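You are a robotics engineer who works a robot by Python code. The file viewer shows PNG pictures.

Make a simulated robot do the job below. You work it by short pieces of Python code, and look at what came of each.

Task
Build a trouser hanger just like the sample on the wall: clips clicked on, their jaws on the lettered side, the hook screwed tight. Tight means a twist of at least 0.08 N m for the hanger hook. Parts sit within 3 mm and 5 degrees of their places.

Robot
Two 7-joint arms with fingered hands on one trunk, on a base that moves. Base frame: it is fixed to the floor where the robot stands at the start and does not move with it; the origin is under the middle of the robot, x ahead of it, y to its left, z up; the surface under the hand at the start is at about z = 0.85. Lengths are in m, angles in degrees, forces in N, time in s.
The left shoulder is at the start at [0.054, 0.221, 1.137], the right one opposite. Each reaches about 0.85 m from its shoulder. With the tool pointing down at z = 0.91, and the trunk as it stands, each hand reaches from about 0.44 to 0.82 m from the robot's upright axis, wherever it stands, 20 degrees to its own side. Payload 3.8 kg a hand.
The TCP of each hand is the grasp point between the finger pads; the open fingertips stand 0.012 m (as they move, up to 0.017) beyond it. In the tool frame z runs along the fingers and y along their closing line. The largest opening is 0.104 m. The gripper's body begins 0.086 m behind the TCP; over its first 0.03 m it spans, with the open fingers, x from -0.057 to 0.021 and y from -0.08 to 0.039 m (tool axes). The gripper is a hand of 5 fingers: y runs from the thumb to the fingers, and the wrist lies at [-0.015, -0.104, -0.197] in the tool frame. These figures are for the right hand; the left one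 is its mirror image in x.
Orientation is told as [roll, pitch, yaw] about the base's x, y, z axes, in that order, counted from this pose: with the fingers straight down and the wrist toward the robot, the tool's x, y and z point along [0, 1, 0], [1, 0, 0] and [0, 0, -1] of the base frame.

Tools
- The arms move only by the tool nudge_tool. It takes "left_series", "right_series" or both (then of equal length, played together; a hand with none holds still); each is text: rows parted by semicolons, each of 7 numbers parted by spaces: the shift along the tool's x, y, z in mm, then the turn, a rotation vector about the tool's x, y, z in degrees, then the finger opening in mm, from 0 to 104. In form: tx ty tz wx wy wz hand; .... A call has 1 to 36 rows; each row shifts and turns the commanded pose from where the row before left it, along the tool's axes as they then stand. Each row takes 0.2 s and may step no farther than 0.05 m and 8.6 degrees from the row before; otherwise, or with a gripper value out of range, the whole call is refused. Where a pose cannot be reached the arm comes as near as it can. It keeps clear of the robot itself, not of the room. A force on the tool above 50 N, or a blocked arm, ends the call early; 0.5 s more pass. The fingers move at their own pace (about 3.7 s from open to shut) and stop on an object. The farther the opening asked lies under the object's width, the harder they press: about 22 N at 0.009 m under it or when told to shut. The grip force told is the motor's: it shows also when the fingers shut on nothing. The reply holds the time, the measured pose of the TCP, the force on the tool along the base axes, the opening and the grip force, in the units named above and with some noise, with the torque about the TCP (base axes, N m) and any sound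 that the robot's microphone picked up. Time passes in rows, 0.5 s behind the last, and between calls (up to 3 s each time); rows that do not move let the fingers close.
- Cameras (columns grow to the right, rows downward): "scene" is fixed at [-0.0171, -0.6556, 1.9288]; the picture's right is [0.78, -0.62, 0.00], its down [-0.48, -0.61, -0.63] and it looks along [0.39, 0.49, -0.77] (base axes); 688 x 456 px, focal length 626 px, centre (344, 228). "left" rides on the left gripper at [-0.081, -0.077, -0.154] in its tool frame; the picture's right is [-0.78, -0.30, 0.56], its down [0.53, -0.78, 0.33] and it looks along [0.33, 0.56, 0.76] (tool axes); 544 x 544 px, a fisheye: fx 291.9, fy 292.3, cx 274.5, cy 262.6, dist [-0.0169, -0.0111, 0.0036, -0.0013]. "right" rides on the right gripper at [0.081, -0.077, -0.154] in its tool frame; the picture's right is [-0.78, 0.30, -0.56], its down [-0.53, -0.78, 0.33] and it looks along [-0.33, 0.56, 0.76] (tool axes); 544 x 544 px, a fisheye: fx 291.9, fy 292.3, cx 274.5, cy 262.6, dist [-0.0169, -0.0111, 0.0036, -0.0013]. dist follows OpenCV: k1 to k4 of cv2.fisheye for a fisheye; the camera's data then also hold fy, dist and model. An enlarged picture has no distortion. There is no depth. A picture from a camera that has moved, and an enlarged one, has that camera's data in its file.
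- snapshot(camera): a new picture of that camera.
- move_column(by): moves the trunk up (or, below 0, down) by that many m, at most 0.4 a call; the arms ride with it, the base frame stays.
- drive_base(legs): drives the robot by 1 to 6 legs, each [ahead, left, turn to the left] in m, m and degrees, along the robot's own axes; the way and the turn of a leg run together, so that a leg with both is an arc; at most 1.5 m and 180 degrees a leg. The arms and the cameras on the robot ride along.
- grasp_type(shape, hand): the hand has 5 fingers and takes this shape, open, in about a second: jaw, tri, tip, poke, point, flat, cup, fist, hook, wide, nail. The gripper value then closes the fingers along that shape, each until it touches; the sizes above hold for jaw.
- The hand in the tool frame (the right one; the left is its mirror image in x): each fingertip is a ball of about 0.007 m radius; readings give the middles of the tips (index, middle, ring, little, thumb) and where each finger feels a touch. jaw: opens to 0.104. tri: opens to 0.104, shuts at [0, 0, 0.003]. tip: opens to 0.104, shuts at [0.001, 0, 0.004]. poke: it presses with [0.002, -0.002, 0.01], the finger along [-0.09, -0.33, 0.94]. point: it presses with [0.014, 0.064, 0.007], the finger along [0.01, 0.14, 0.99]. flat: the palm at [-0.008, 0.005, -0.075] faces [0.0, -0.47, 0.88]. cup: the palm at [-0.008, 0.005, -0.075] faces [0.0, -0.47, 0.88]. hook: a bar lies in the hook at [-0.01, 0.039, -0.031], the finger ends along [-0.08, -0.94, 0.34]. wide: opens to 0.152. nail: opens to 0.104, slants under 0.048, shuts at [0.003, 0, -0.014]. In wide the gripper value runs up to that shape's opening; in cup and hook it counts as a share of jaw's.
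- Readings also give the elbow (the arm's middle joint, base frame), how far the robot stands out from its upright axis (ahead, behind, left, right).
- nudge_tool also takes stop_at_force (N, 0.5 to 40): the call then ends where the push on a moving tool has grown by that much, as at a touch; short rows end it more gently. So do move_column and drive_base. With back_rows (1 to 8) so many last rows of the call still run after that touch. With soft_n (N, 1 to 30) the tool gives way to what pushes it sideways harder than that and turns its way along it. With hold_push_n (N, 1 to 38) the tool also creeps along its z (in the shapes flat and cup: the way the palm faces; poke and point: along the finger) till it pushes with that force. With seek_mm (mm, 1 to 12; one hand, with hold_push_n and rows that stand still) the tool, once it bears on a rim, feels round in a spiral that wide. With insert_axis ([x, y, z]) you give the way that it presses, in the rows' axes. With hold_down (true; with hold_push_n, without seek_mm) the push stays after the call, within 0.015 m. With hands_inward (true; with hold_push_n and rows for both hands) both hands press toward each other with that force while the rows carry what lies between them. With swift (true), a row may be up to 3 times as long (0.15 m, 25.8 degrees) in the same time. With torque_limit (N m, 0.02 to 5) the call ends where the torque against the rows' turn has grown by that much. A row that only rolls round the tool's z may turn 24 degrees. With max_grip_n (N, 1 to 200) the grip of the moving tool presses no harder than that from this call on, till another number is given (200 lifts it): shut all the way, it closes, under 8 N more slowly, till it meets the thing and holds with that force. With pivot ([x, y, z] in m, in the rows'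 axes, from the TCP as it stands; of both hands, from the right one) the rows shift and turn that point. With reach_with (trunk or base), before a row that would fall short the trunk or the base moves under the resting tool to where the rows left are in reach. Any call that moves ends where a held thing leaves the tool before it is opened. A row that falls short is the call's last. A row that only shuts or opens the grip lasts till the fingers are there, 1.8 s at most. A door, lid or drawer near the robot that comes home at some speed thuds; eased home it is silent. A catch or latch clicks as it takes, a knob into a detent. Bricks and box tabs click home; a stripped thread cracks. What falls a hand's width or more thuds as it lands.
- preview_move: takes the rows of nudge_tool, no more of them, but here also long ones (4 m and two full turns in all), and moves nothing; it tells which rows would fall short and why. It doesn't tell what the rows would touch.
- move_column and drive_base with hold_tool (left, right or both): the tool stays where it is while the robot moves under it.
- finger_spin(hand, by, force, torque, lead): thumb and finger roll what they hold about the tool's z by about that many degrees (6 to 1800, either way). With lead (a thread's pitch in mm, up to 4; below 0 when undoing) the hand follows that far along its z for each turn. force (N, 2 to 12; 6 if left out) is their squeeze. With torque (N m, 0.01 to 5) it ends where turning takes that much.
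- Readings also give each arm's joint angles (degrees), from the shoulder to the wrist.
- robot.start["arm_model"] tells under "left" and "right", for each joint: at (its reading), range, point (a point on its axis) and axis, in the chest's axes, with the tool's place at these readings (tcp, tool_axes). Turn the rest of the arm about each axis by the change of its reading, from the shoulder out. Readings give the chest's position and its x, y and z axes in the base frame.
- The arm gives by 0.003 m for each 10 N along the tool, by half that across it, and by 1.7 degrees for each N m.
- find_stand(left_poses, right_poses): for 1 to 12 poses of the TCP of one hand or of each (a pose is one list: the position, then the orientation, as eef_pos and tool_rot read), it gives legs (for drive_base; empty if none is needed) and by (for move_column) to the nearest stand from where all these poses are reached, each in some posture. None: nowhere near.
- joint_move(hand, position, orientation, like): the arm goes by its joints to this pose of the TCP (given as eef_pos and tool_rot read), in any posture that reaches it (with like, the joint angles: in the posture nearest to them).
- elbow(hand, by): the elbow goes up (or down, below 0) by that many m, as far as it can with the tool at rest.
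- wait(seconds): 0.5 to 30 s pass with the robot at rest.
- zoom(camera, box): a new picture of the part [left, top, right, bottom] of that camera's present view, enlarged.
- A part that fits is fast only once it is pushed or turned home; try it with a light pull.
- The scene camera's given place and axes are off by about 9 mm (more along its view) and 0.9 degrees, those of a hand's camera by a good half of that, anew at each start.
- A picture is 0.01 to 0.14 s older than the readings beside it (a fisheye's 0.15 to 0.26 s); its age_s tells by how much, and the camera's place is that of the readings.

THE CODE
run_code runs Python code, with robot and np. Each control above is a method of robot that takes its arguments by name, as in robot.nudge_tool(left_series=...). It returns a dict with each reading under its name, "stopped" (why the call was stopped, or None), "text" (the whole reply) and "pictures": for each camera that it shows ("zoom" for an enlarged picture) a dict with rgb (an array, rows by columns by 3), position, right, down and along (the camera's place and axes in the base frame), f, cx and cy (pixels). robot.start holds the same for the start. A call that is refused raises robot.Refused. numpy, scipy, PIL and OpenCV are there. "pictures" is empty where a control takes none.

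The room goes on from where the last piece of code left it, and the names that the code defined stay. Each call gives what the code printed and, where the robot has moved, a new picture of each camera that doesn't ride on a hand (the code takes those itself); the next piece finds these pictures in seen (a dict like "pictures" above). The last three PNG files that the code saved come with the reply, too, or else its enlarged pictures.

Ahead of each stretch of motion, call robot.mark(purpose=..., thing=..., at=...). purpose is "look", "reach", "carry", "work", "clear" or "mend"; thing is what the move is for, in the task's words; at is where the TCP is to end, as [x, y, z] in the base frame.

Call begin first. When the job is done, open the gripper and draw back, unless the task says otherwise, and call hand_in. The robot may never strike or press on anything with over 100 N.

Request:
begin()

```text
The code runs in /workdir/runs/start0.
clock: 0.0
left_eef_pos: [0.5259, 0.1353, 1.0463]
left_tool_rot: [0.0, 0.0, 0.0]
left_contact_force: [-0.3, 0.0, 0.0]
left_moment: [0.0, 0.02, -0.01]
left_finger_gap: 0.1036
left_gripper_force: 0.0
left_shape: jaw
left_fingertips: [[-0.0051, 0.0574, 0.004], [0.011, 0.0586, 0.0035], [0.0281, 0.0606, 0.0001], [0.0431, 0.0572, -0.0192], [0.0, -0.06, 0.0022]]
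left_joint angles: [63.2, 24.0, -28.1, 113.6, 32.2, -115.1, 38.0]
left_elbow: [0.2936, 0.3264, 1.0006]
right_eef_pos: [0.4557, -0.2007, 1.0992]
right_tool_rot: [0.0, 0.0, 0.0]
right_contact_force: [-0.4, 0.7, 0.0]
right_moment: [0.02, 0.02, 0.03]
right_finger_gap: 0.1038
right_gripper_force: 0.1
right_shape: jaw
right_fingertips: [[0.0061, 0.0585, 0.0032], [-0.0109, 0.0589, 0.0041], [-0.0279, 0.0587, 0.0004], [-0.0428, 0.0564, -0.0188], [0.0001, -0.0594, 0.0023]]
right_joint angles: [80.5, 55.8, -38.4, 125.6, -112.2, 106.8, -126.9]
right_elbow: [0.2301, -0.4506, 1.1016]
trunk travel left (down, up): [-0.216, 0.241]
robot x, y, heading: [0.0017, 0.0008, -0.1]
stands out: [0.603, 0.33, 0.399, 0.53]
chest position: [0.0151, -0.0012, 1.1427]
chest axes: [[0.9883, 0.0, -0.1522], [0.0, 1.0, 0.0], [0.1522, 0.0, 0.9883]]
at 0 s; pictures: scene
```

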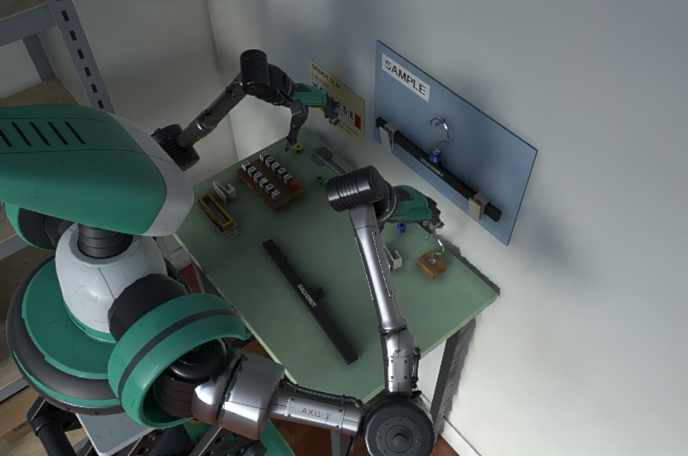

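```python
from PIL import Image
import json
print(robot.start.keys())
def save(p,name,scale=1):
    im=Image.fromarray(p['rgb'].astype(np.uint8))
    if scale!=1: im=im.resize((int(im.width*scale),int(im.height*scale)),Image.LANCZOS)
    im.save(name)
def zoom(cam,box,name=None):
    r=robot.zoom(camera=cam,box=box); p=r['pictures']['zoom']
    if name: save(p,name)
    return p
z1=zoom('scene',[365,90,515,240],'a.png')
z2=zoom('scene',[180,125,350,255],'b.png')
z3=zoom('scene',[245,220,405,375],'c.png')
print({k:v for k,v in z1.items() if k!='rgb'}, z1['rgb'].shape)
print(robot.start['arm_model'])
```

```text
dict_keys(['stopped', 'text', 'clock', 'left_eef_pos', 'left_tool_rot', 'left_contact_force', 'left_moment', 'left_finger_gap', 'left_gripper_force', 'left_shape', 'left_fingertips', 'left_joint angles', 'left_elbow', 'right_eef_pos', 'right_tool_rot', 'right_contact_force', 'right_moment', 'right_finger_gap', 'right_gripper_force', 'right_shape', 'right_fingertips', 'right_joint angles', 'right_elbow', 'trunk travel left (down, up)', 'robot x, y, heading', 'stands out', 'chest position', 'chest axes', 'pictures', 'arm_model'])
{'position': array([-0.0171, -0.6556,  1.9288]), 'right': array([ 0.7815, -0.624 ,  0.    ]), 'down': array([-0.4832, -0.6052, -0.6326]), 'along': array([ 0.3947,  0.4944, -0.7744]), 'f': 1904.3, 'cx': 52.2, 'cy': 419.5, 'age_s': 0.038} (456, 688, 3)
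{'left': {'at': [63.16, 23.96, -28.12, 113.57, 32.22, -115.06, 37.96], 'range': [[-66.0, 170.0], [-23.0, 147.0], [-147.0, 147.0], [2.0, 144.0], [-164.0, 164.0], [-115.0, 115.0], [-172.0, 172.0]], 'point': [[0.0397, 0.1521, 0.0002], [0.0397, 0.2211, 0.0002], [0.1111, 0.2567, -0.0359], [0.2946, 0.327, -0.0995], [0.344, 0.2744, -0.0177], [0.3875, 0.1502, 0.1623], [0.4269, 0.1502, 0.1239]], 'axis': [[0.0, -1.0, 0.0], [0.4513, 0.0, 0.8924], [-0.8155, -0.4061, 0.4124], [0.1069, -0.806, -0.5822], [-0.1953, 0.5572, -0.8071], [-0.4293, -0.7885, -0.4404], [-0.716, -0.0001, 0.6981]], 'slides': [False, False, False, False, False, False, False], 'tcp': [0.5207, 0.1352, -0.0168], 'tool_axes': [[-0.0002, 1.0, -0.0001], [0.9884, 0.0002, 0.1517], [0.1517, 0.0, -0.9884]]}, 'right': {'at': [80.54, 55.77, -38.45, 125.59, -112.16, 106.8, -126.9], 'range': [[-66.0, 170.0], [-23.0, 147.0], [-147.0, 147.0], [2.0, 144.0], [-164.0, 164.0], [-115.0, 115.0], [-172.0, 172.0]], 'point': [[0.0397, -0.152, 0.0002], [0.0397, -0.2211, 0.0002], [0.0883, -0.2935, -0.0079], [0.2205, -0.4522, -0.0064], [0.2651, -0.3857, 0.0676], [0.3084, -0.2149, 0.2044], [0.3478, -0.2149, 0.1661]], 'axis': [[0.0, -1.0, 0.0], [-0.1641, 0.0, -0.9864], [0.5549, -0.8268, -0.0923], [-0.5367, -0.4405, 0.7196], [0.194, 0.7656, 0.6134], [-0.558, 0.6004, -0.5729], [0.7163, 0.0, -0.6978]], 'slides': [False, False, False, False, False, False, False], 'tcp': [0.4416, -0.1999, 0.0254], 'tool_axes': [[0.0, 1.0, -0.0001], [0.9884, 0.0, 0.1521], [0.1521, -0.0001, -0.9884]]}}
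at 0 s; pictures: a.png, b.png, c.png
```

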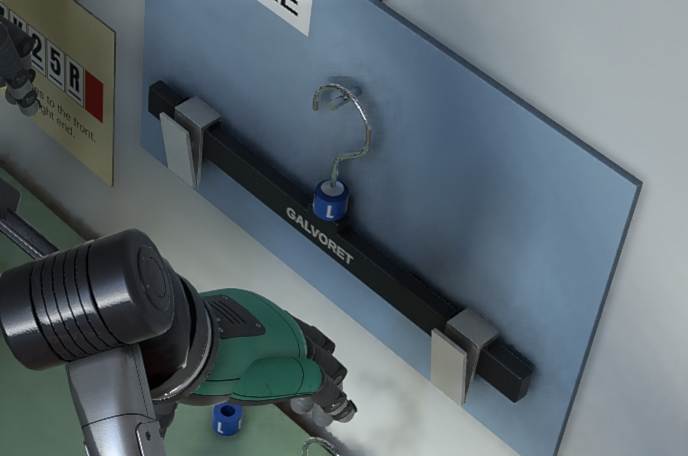

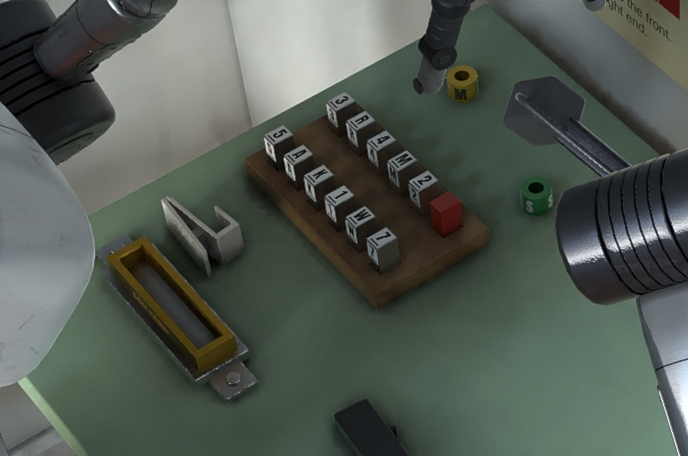

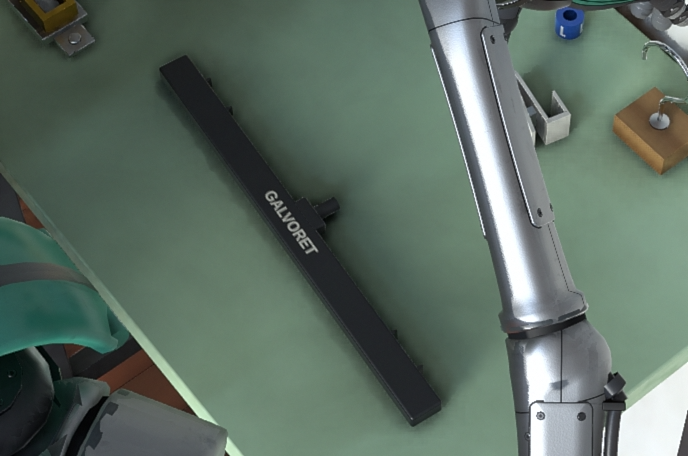

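```python
def snap(cam,name=None,scale=1):
    r=robot.snapshot(camera=cam); p=r['pictures'][cam]
    if name: save(p,name,scale)
    return p
L0=snap('left','a.png',1.8); R0=snap('right','b.png',1.8); S0=snap('scene','c.png',2)
print({k:v for k,v in L0.items() if k!='rgb'})
print({k:v for k,v in R0.items() if k!='rgb'})
```

```text
{'position': array([0.4513, 0.0536, 1.202 ]), 'right': array([-0.2965, -0.7767, -0.5558]), 'down': array([-0.7781,  0.534 , -0.3311]), 'along': array([ 0.5539,  0.3342, -0.7626]), 'f': 291.9, 'cx': 274.5, 'cy': 262.6, 'fy': 292.3, 'dist': array([-0.0169, -0.0111,  0.0036, -0.0013]), 'model': 'fisheye', 'age_s': 0.217}
{'position': array([ 0.378 , -0.118 ,  1.2544]), 'right': array([ 0.2969, -0.7757,  0.557 ]), 'down': array([-0.7766, -0.5354, -0.3318]), 'along': array([ 0.5556, -0.3341, -0.7614]), 'f': 291.9, 'cx': 274.5, 'cy': 262.6, 'fy': 292.3, 'dist': array([-0.0169, -0.0111,  0.0036, -0.0013]), 'model': 'fisheye', 'age_s': 0.231}
at 0 s; pictures: a.png, b.png, c.png
```

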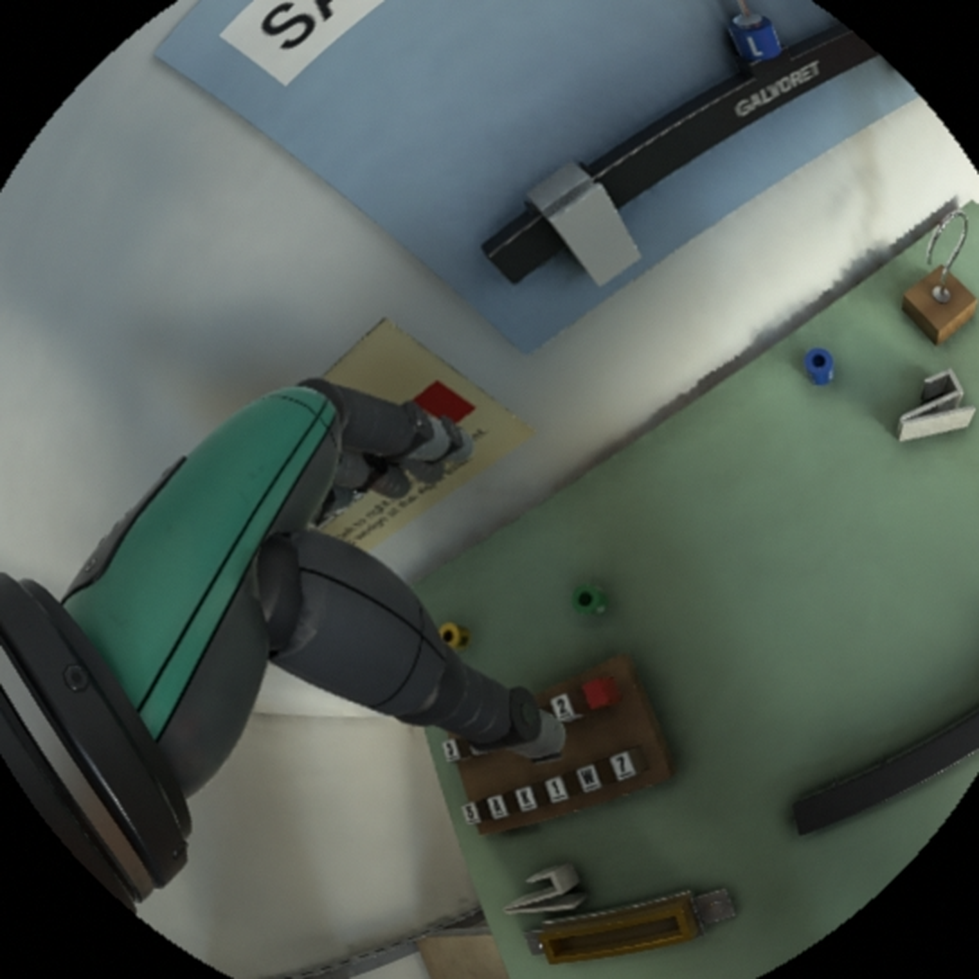

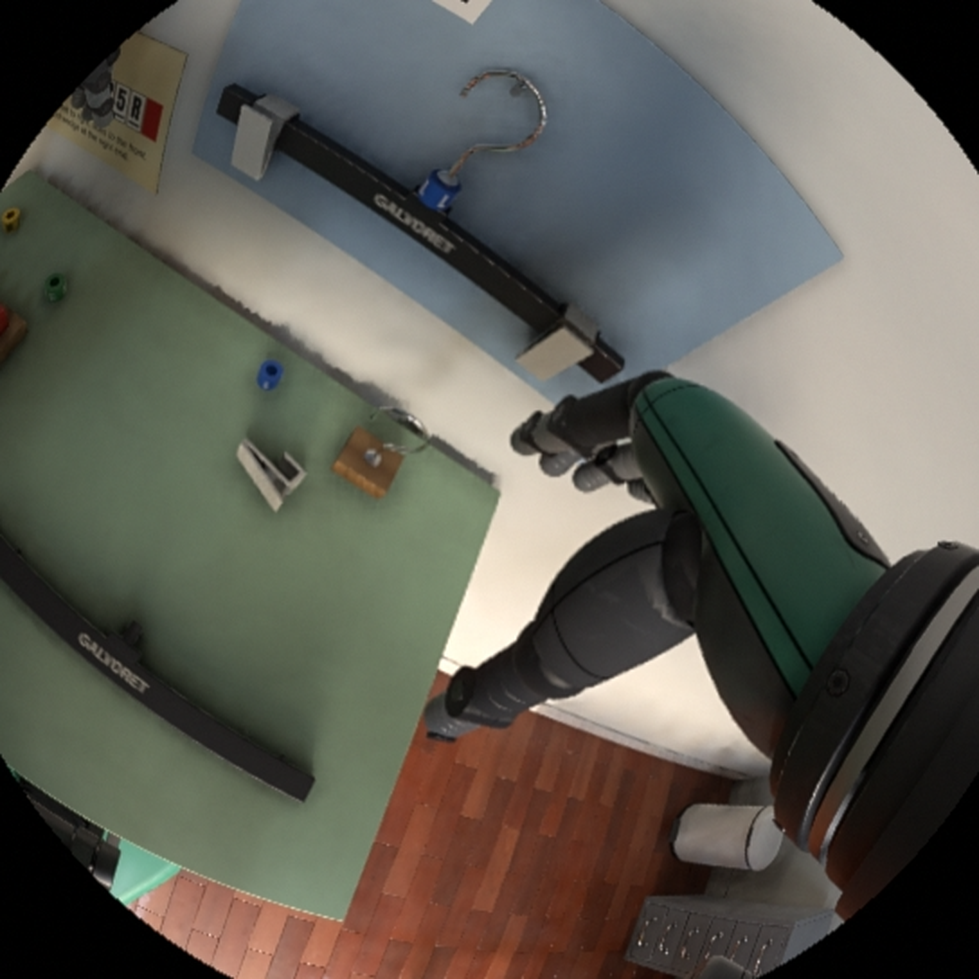

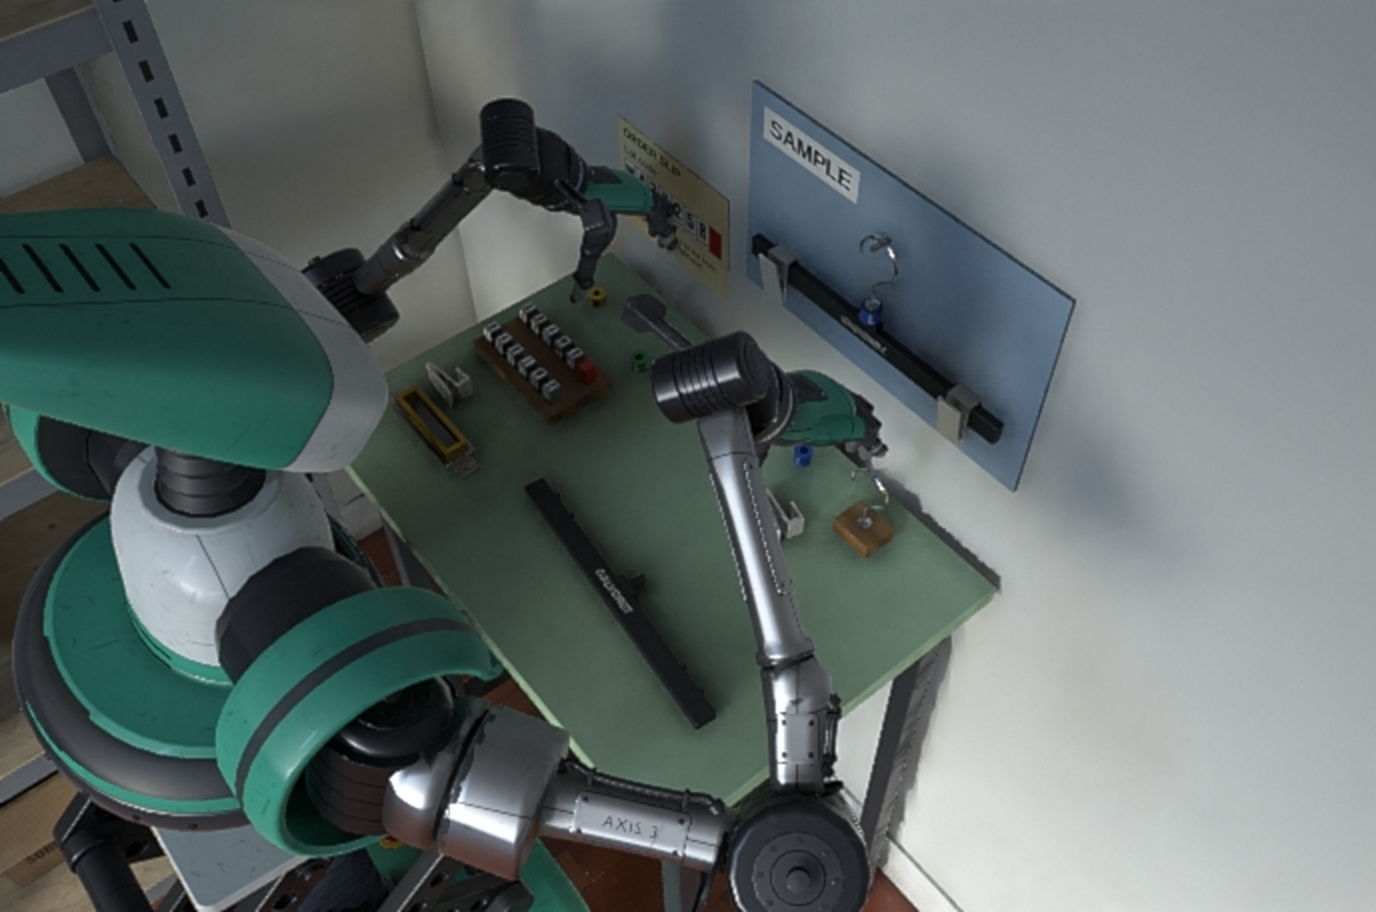

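```python
def zc(cam,cx,cy,h,name=None):
    return zoom(cam,[int(cx-h),int(cy-h),int(cx+h),int(cy+h)],name)
zRc=zc('right',151,263,34,'a.png')
zLc=zc('left',510,225,33,'b.png')
zLc2=zc('left',303,495,34,'c.png')
print({k:v for k,v in zRc.items() if k!='rgb'}, zRc['rgb'].shape)
```

```text
{'position': array([ 0.378 , -0.118 ,  1.2544]), 'right': array([ 0.2969, -0.7757,  0.557 ]), 'down': array([-0.7766, -0.5354, -0.3318]), 'along': array([ 0.5556, -0.3341, -0.7614]), 'f': 1879.6, 'cx': 1139.9, 'cy': 268.8, 'age_s': 0.231} (544, 544, 3)
at 0 s; pictures: a.png, b.png, c.png
```

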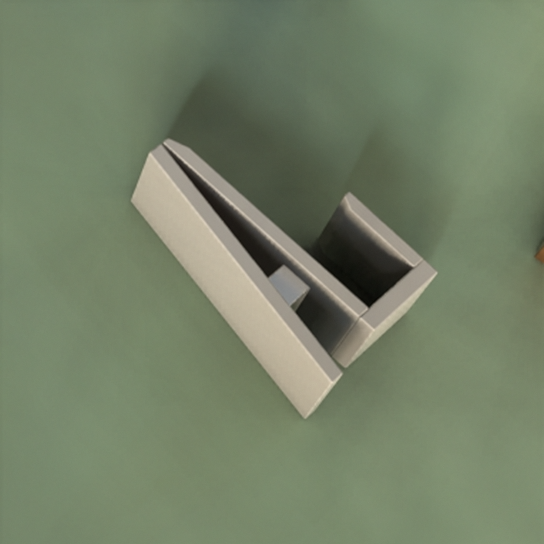

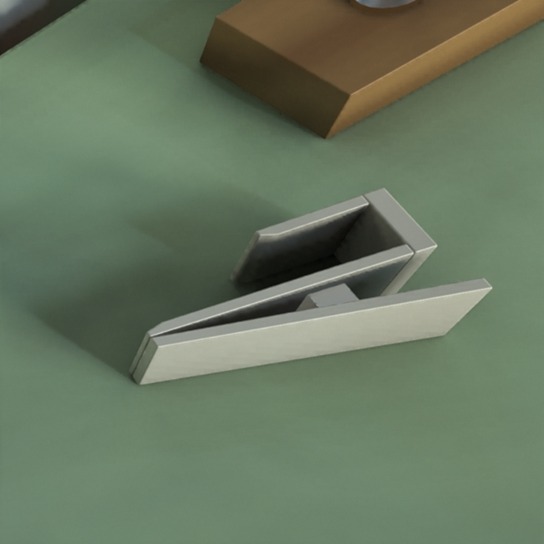

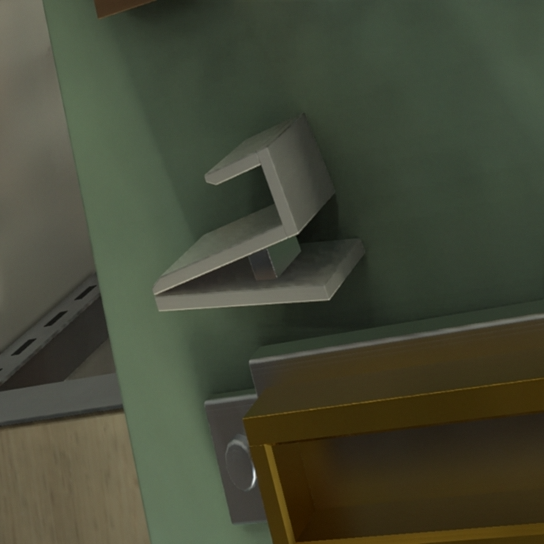

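```python
zS1=zoom('scene',[448,183,516,228],'a.png')
zS2=zoom('scene',[360,112,428,157],'b.png')
zS3=zoom('scene',[385,112,490,182],'c.png')
```

```text
at 0 s; pictures: a.png, b.png, c.png
```

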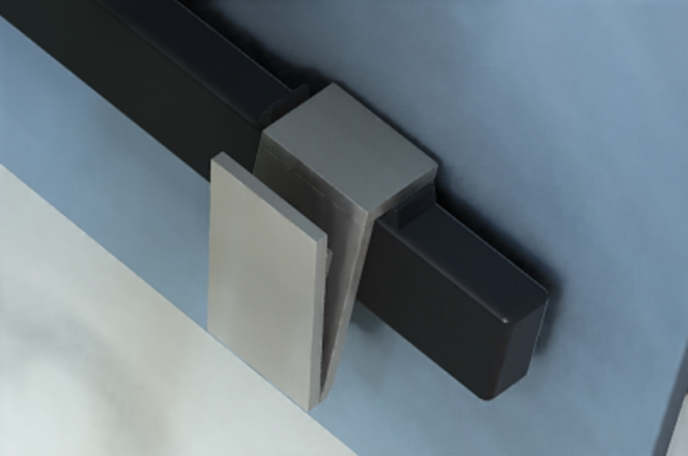

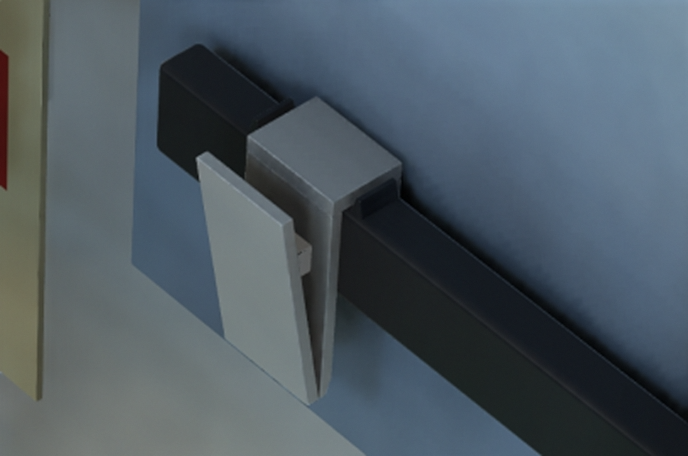

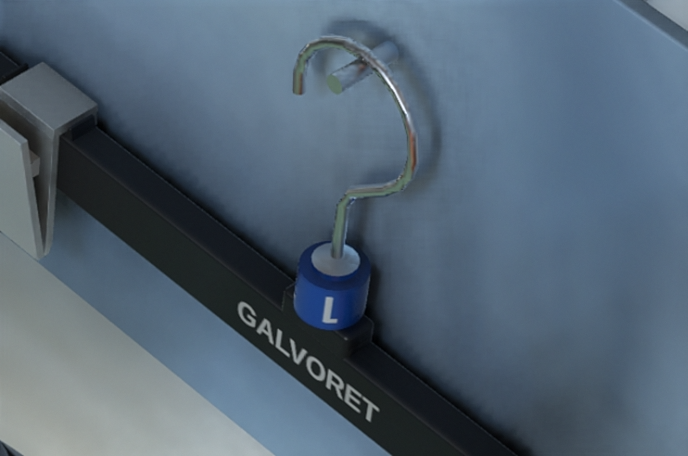

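```python
zRs1=zc('right',317,192,40,'a.png')
zRs2=zc('right',145,72,40,'b.png')
zLs1=zc('left',315,125,55,'c.png')
```

```text
at 0 s; pictures: a.png, b.png, c.png
```

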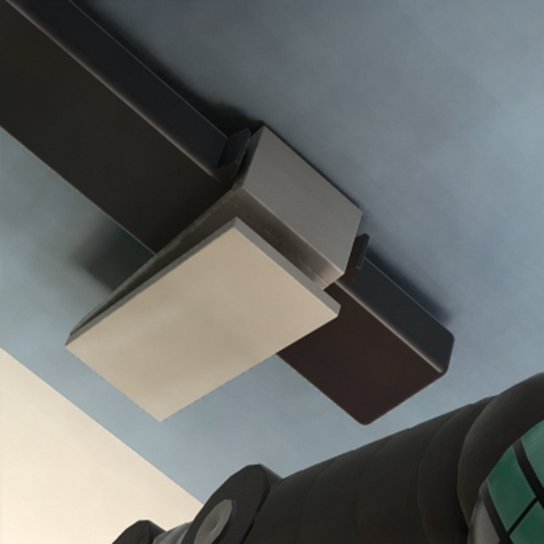

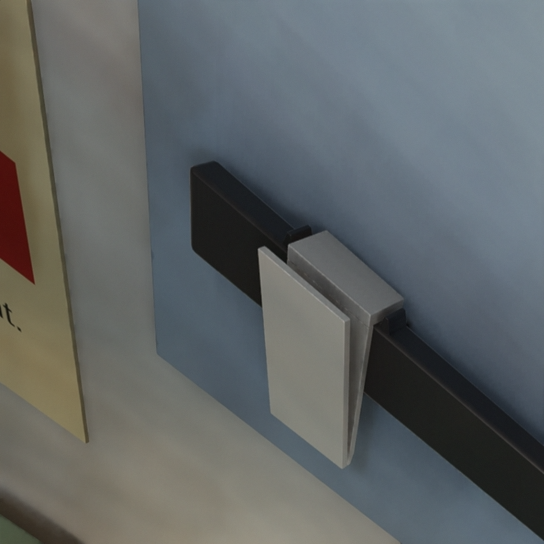

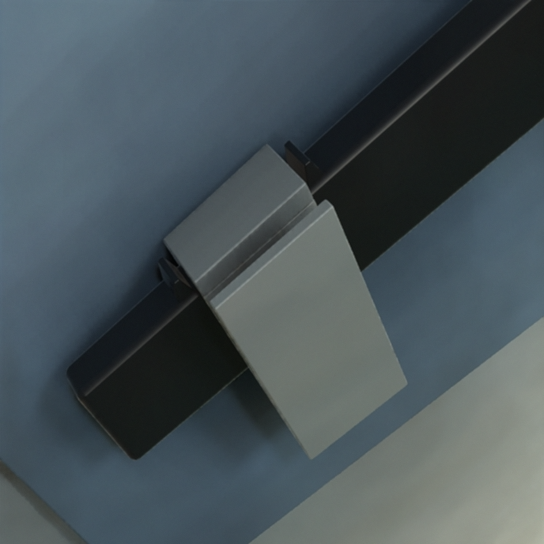

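```python
zRh=zc('right',213,250,34,'a.png')
zLh=zc('left',517,152,27,'b.png') if False else zoom('left',[464,112,544,192],'b.png')
zSh=zoom('scene',[380,212,485,282],'c.png')
```

```text
at 0 s; pictures: a.png, b.png, c.png
```

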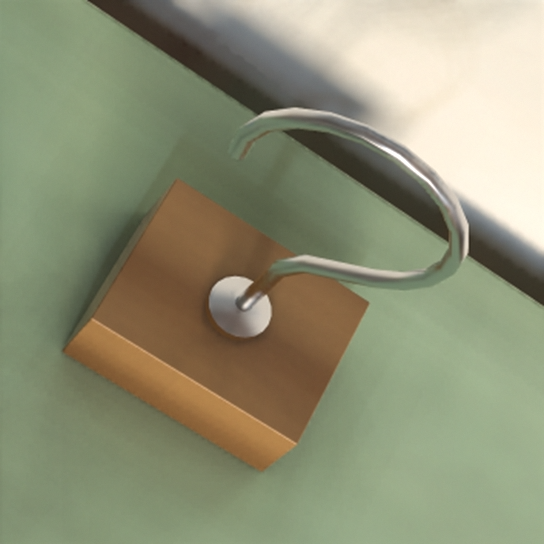

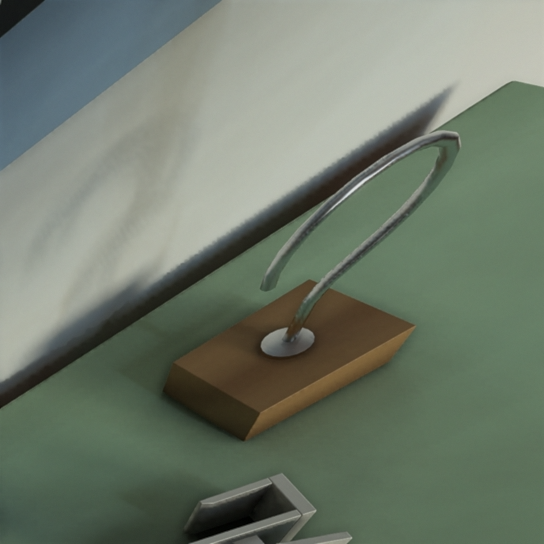

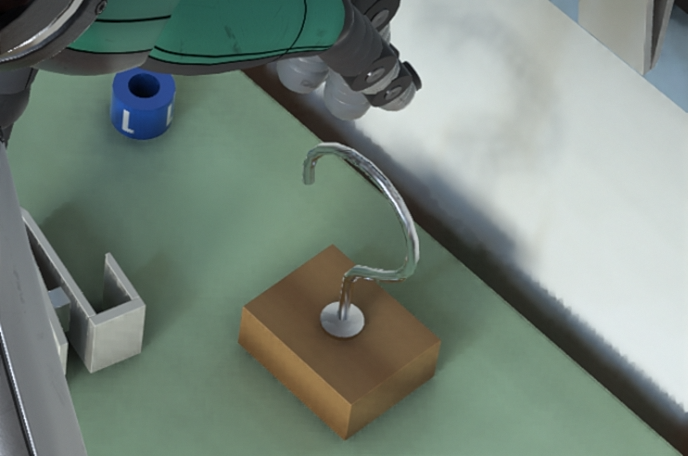

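```python
def gam(p,name,g=0.55,scale=1):
    a=(255*(p['rgb']/255.)**g).astype(np.uint8)
    im=Image.fromarray(a)
    if scale!=1: im=im.resize((int(im.width*scale),int(im.height*scale)),Image.LANCZOS)
    im.save(name)
zRn=zc('right',68,360,30); gam(zRn,'a.png')
zSn=zoom('scene',[278,272,346,317]); gam(zSn,'b.png')
zRsh=zc('right',262,82,55); gam(zRsh,'c.png',0.7)
```

```text
at 0 s; pictures: a.png, b.png, c.png
```

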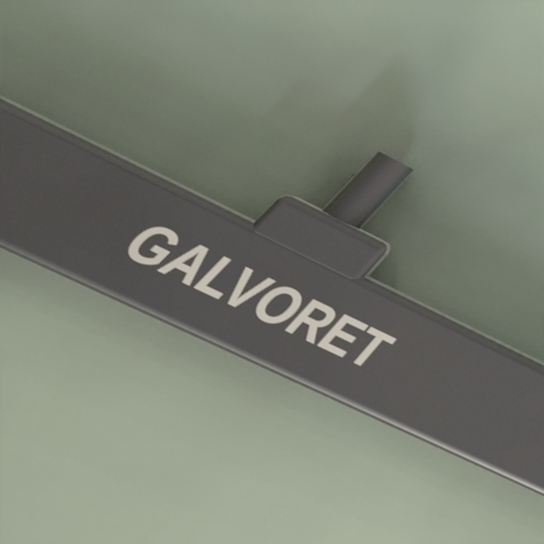

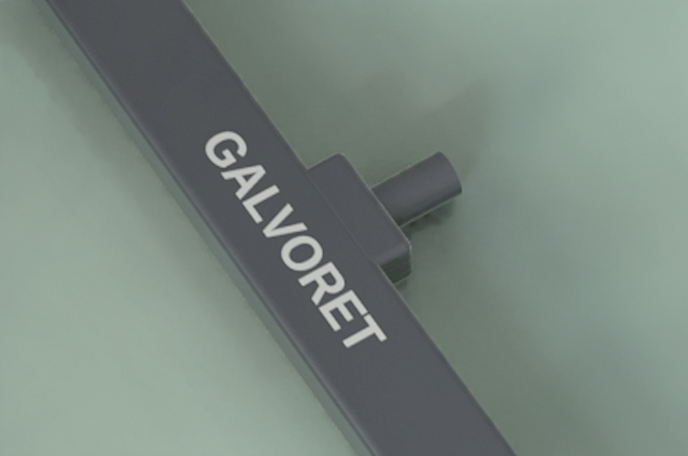

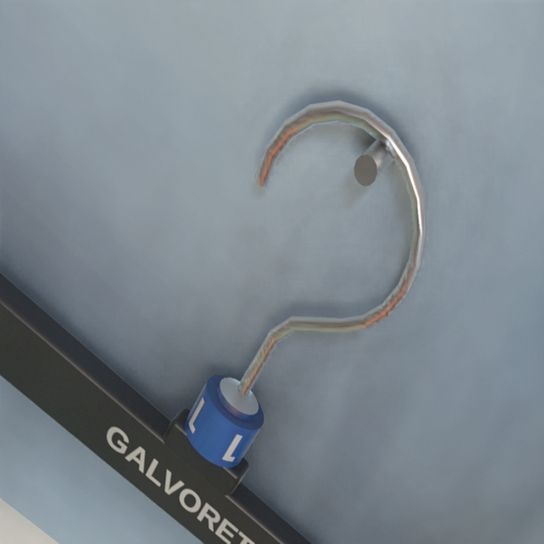

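```python
import cv2
from scipy.spatial.transform import Rotation as Rot
from scipy.optimize import least_squares
np.set_printoptions(precision=4,suppress=True,linewidth=150)
def camR(p): return np.array([p['right'],p['down'],p['along']]).T
def rayc(p,u,v):
    if p.get('model')=='fisheye':
        K=np.array([[p['f'],0,p['cx']],[0,p['fy'],p['cy']],[0,0,1.]])
        x=cv2.fisheye.undistortPoints(np.array([[[u,v]]],float),K,np.array(p['dist'],float))[0,0]
        d=np.array([x[0],x[1],1])
    else: d=np.array([(u-p['cx'])/p['f'],(v-p['cy'])/p['f'],1])
    return d/np.linalg.norm(d)
def ray(p,u,v): return np.array(p['position']),camR(p)@rayc(p,u,v)
def onz(p,u,v,z):
    o,d=ray(p,u,v); return o+d*(z-o[2])/d[2]
def proj(p,X):
    X=np.atleast_2d(X); c=(X-p['position'])@camR(p)
    if p.get('model')=='fisheye':
        r=np.hypot(c[:,0],c[:,1]); th=np.arctan2(r,c[:,2]); k=p['dist']
        td=th*(1+k[0]*th**2+k[1]*th**4+k[2]*th**6+k[3]*th**8)
        return np.stack([p['f']*td*c[:,0]/r+p['cx'],p['fy']*td*c[:,1]/r+p['cy']],1)
    return np.stack([p['f']*c[:,0]/c[:,2]+p['cx'],p['f']*c[:,1]/c[:,2]+p['cy']],1)
def tri(obs):
    A=np.zeros((3,3));b=np.zeros(3);rs=[]
    for p,u,v in obs:
        o,d=ray(p,u,v);M=np.eye(3)-np.outer(d,d);A+=M;b+=M@o;rs.append((o,M))
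    X=np.linalg.solve(A,b)
    return X,[round(1000*np.linalg.norm(M@(X-o)),1) for o,M in rs]
print('collar',tri([(zRh,240,306),(zLh,287,342),(zSh,342,319)]))
print('blk A',tri([(zRh,92,319),(zLh,261,411),(zSh,243,305)]))
print('blk B',tri([(zRh,177,179),(zLh,174,362),(zSh,333,244)]))
print('blk C',tri([(zRh,369,302),(zLh,310,280),(zSh,441,343)]))
print('blk D',tri([(zRh,297,444),(zLh,416,325),(zSh,351,403)]))
print('blk Abot',tri([(zRh,64,351),(zLh,245,440),(zSh,238,342)]))
print('blk Dbot',tri([(zRh,263,471),(zSh,344,439)]))
print('clip corner',tri([(zRc,437,273),(zLc,384,188),(zSh,145,305)]))
zSb1=zoom('scene',[245,232,335,292]); gam(zSb1,'a.png')
zSb2=zoom('scene',[295,312,385,372]); gam(zSb2,'b.png')
zRb2=zc('right',150,425,36); gam(zRb2,'c.png')
```

```text
collar (array([ 0.5946, -0.1734,  0.8844]), [np.float64(3.8), np.float64(4.1), np.float64(6.9)])
blk A (array([ 0.5749, -0.1492,  0.8832]), [np.float64(4.1), np.float64(4.0), np.float64(6.7)])
blk B (array([ 0.6143, -0.1493,  0.8818]), [np.float64(4.4), np.float64(3.9), np.float64(7.2)])
blk C (array([ 0.6144, -0.1982,  0.8816]), [np.float64(3.5), np.float64(3.9), np.float64(6.8)])
blk D (array([ 0.5749, -0.1977,  0.8834]), [np.float64(3.7), np.float64(4.2), np.float64(6.9)])
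blk Abot (array([ 0.5748, -0.1494,  0.8639]), [np.float64(3.8), np.float64(4.4), np.float64(6.6)])
blk Dbot (array([ 0.5735, -0.1994,  0.8709]), [np.float64(4.7), np.float64(4.7)])
clip corner (array([ 0.5479, -0.1322,  0.8885]), [np.float64(3.9), np.float64(4.6), np.float64(6.5)])
at 0 s; pictures: a.png, b.png, c.png
```

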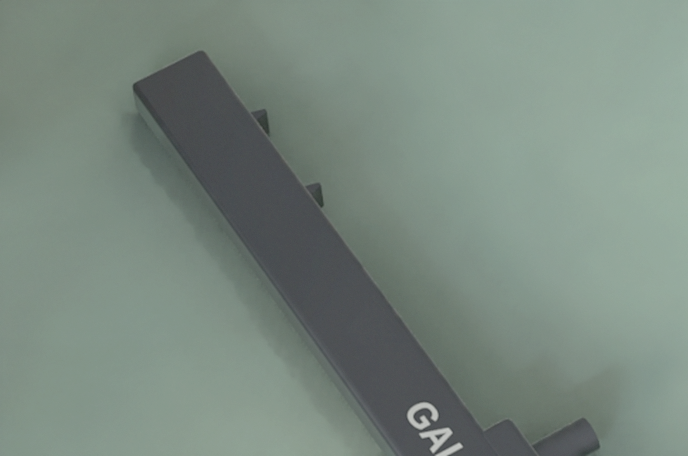

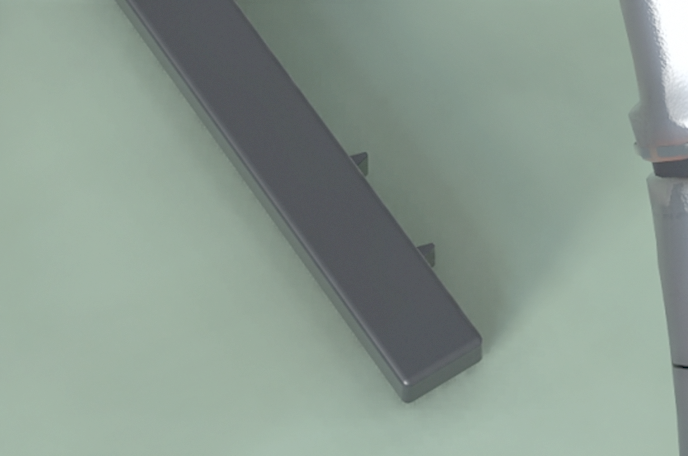

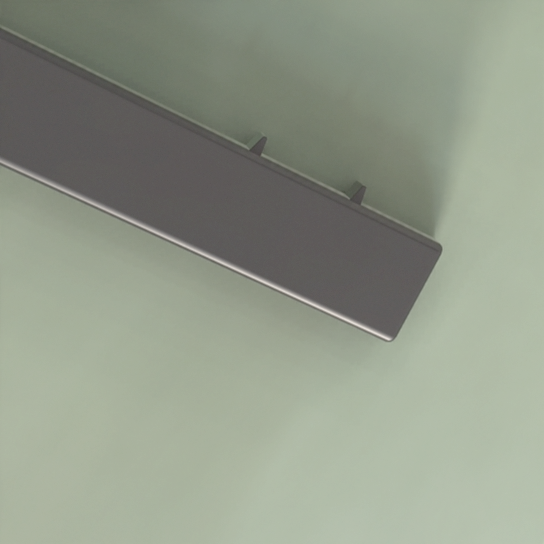

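```python
def mosaic(ps,name,g=0.75,cols=None):
    ims=[(255*(p['rgb']/255.)**g).astype(np.uint8) for p in ps]
    Image.fromarray(np.hstack(ims)).save(name)
zLg=zc('left',327,333,24); zLy=zc('left',252,353,24); zLb=zc('left',455,203,24)
zRg=zc('right',31,160,24); zRy=zoom('right',[0,100,44,144]); zRb=zc('right',150,208,24)
mosaic([zLg,zLy,zLb],'a.png'); mosaic([zRg,zRy,zRb],'b.png')
zSg=zoom('scene',[270,135,354,191]); zSc2=zoom('scene',[190,168,274,224])
mosaic([zSg,zSc2],'c.png')
```

```text
at 0 s; pictures: a.png, b.png, c.png
```

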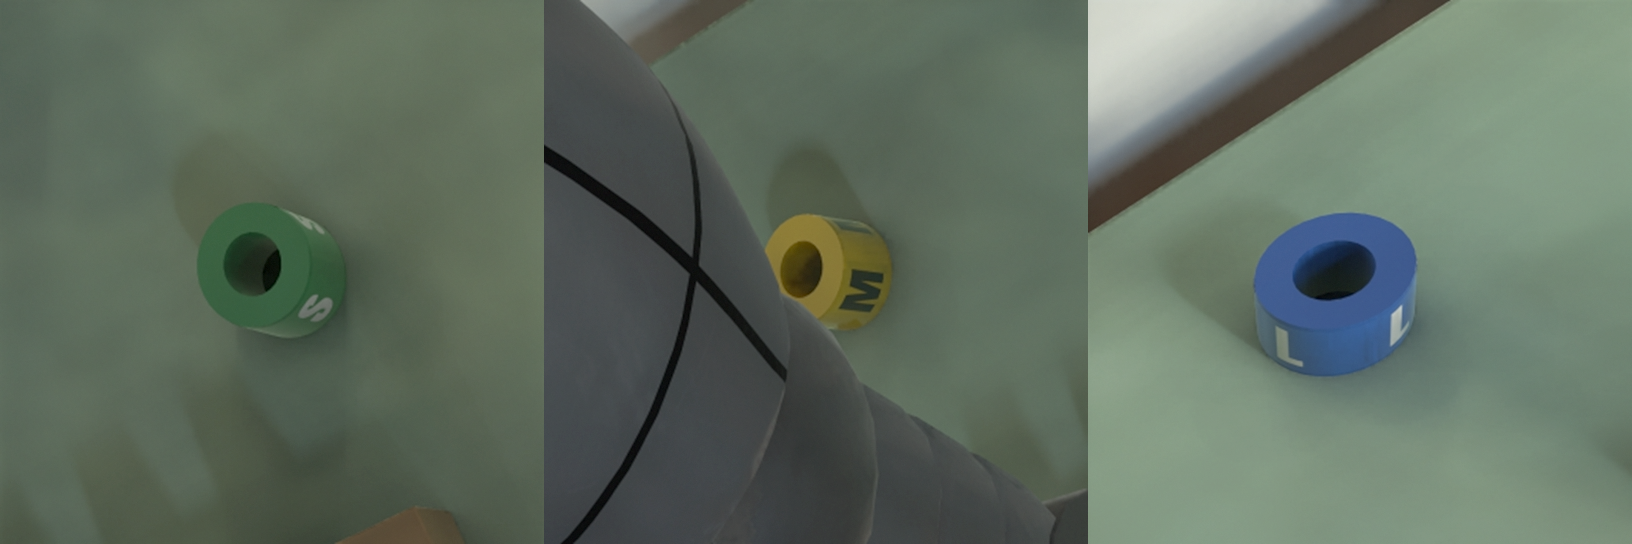

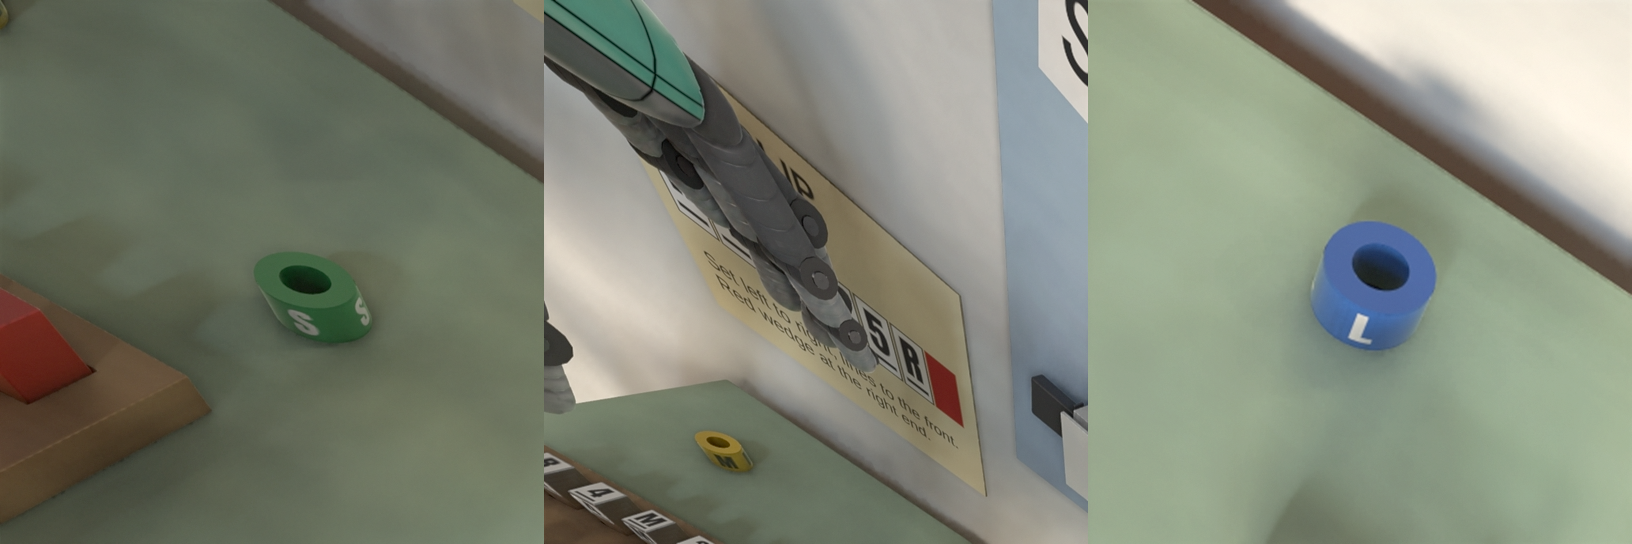

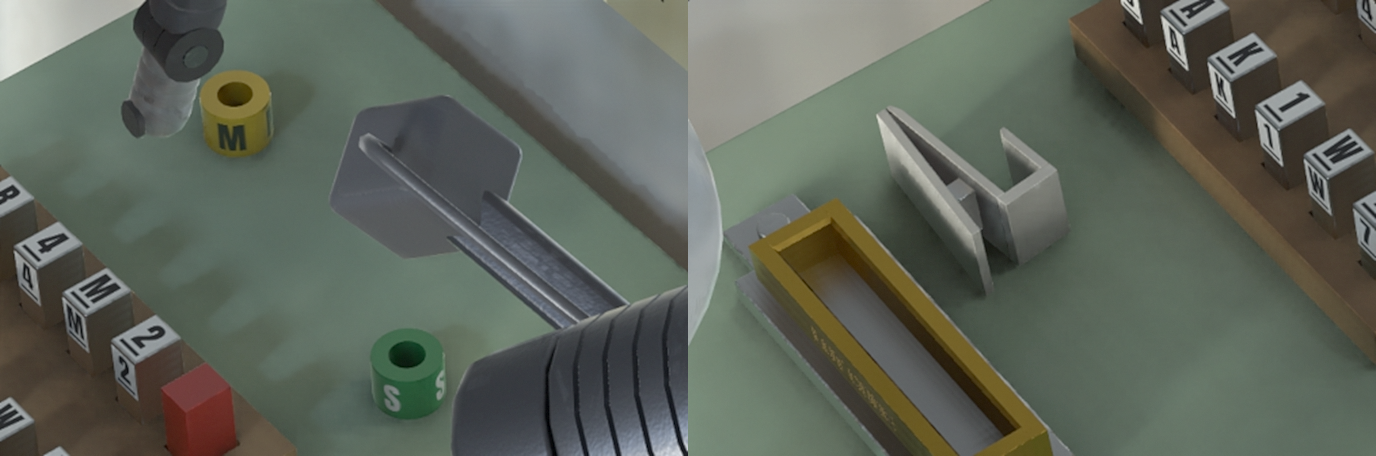

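```python
zRf=zc('right',315,250,50); zRt=zc('right',255,392,35); zRlf=zc('right',55,52,30)
zLf=zc('left',225,255,50); zLt=zc('left',293,405,35); zLbar=zoom('left',[432,390,522,480])
mosaic([zRf,zRt,zRlf],'a.png',0.6); mosaic([zLf,zLt,zLbar],'b.png',0.6)
zSlf=zoom('scene',[270,95,360,155]); gam(zSlf,'c.png',0.6)
```

```text
at 0 s; pictures: a.png, b.png, c.png
```

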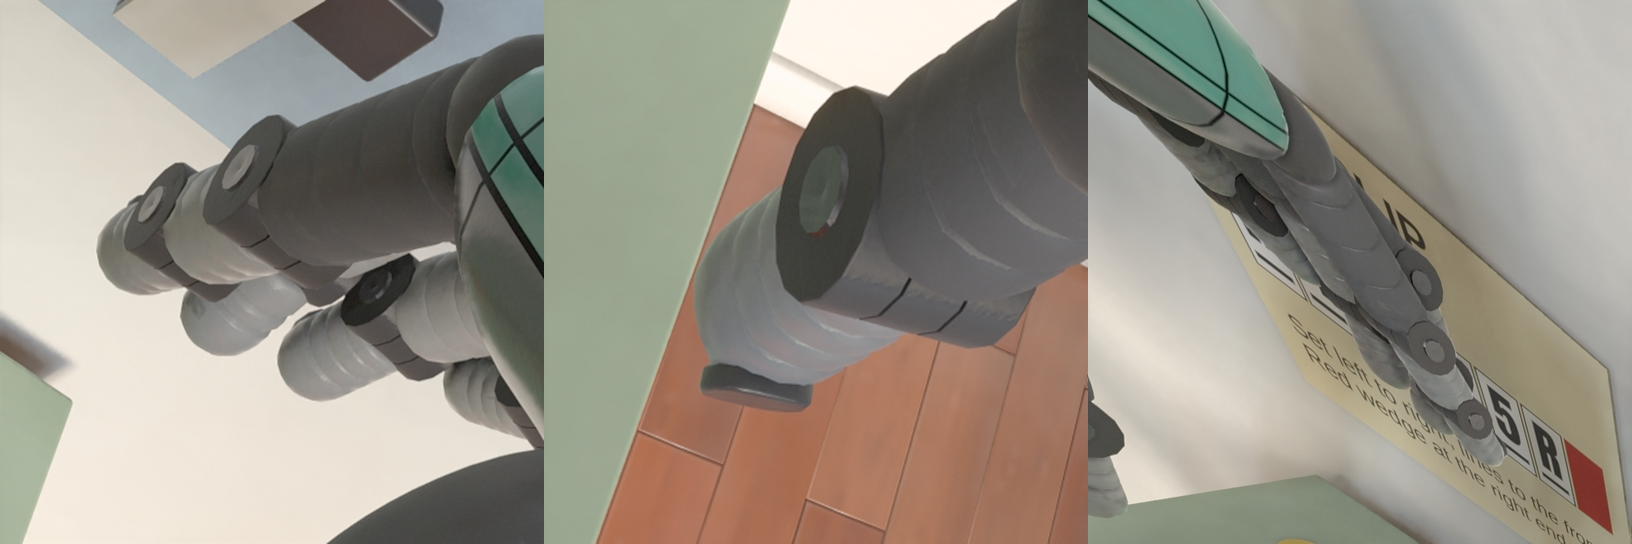

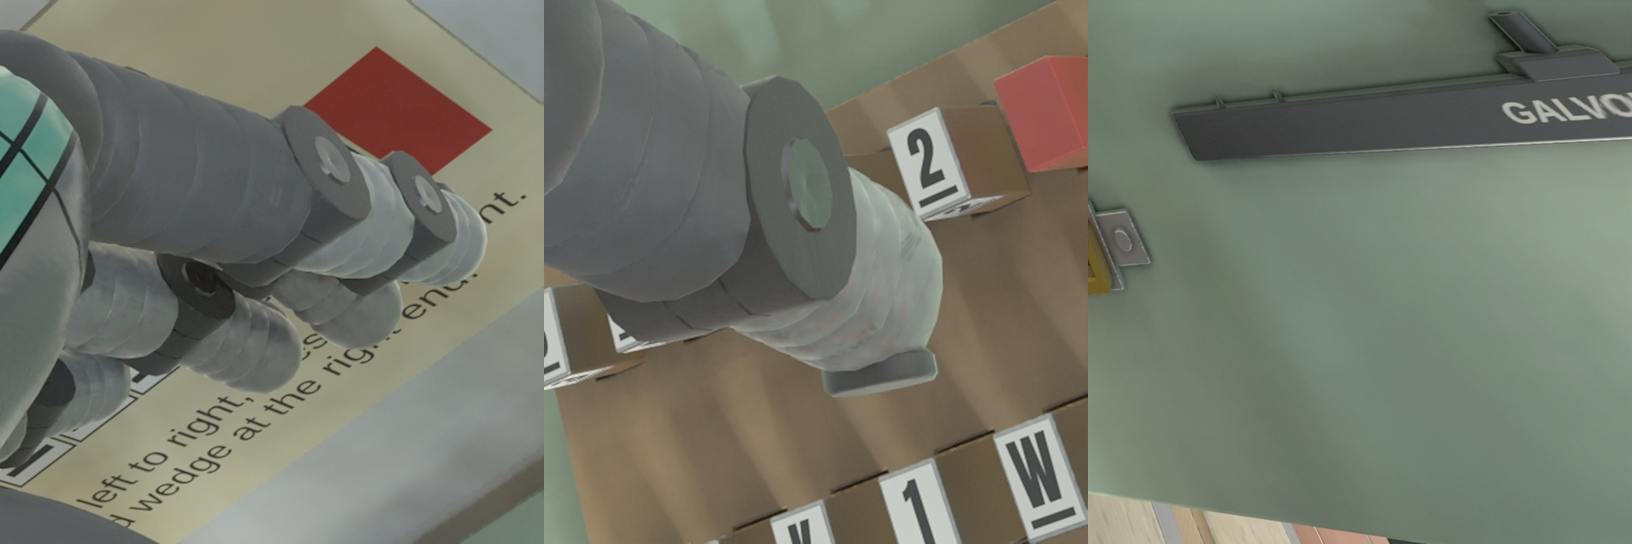

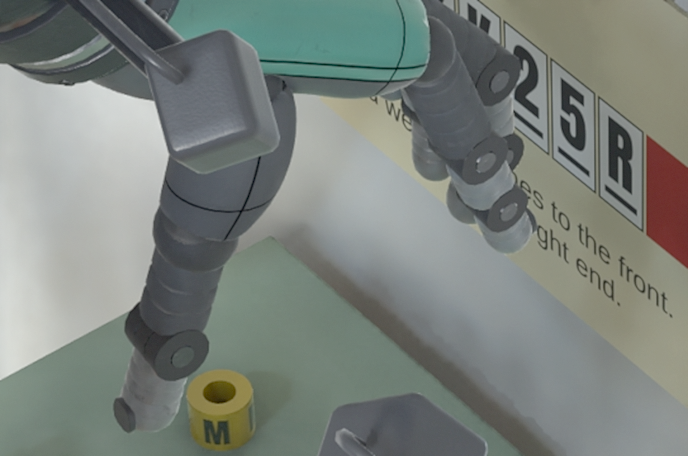

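```python
r=robot.snapshot(camera='left'); print(r.keys()); print(r['text'])
for i in range(4):
    r=robot.snapshot(camera='left'); p=r['pictures']['left']; print(p['position'],p['along'], r.get('left_eef_pos'))
r=robot.preview_move(left_series='0 0 0 0 0 0 104'); print(r['text'])
print([m for m in dir(robot) if not m.startswith('_')])
```

```text
dict_keys(['stopped', 'text', 'taken', 'pictures'])
taken
[0.4513 0.0536 1.202 ] [ 0.5539  0.3342 -0.7626] None
[0.4513 0.0536 1.202 ] [ 0.5539  0.3342 -0.7626] None
[0.4513 0.0536 1.202 ] [ 0.5539  0.3342 -0.7626] None
[0.4513 0.0536 1.202 ] [ 0.5539  0.3342 -0.7626] None
every row is in reach
left fingertips at the last pose, as now bent (base frame): [[0.584, 0.129, 1.044], [0.585, 0.146, 1.043], [0.586, 0.163, 1.047], [0.583, 0.178, 1.066], [0.467, 0.135, 1.045]]
['Refused', 'start']
at 0 s; pictures: scene
```

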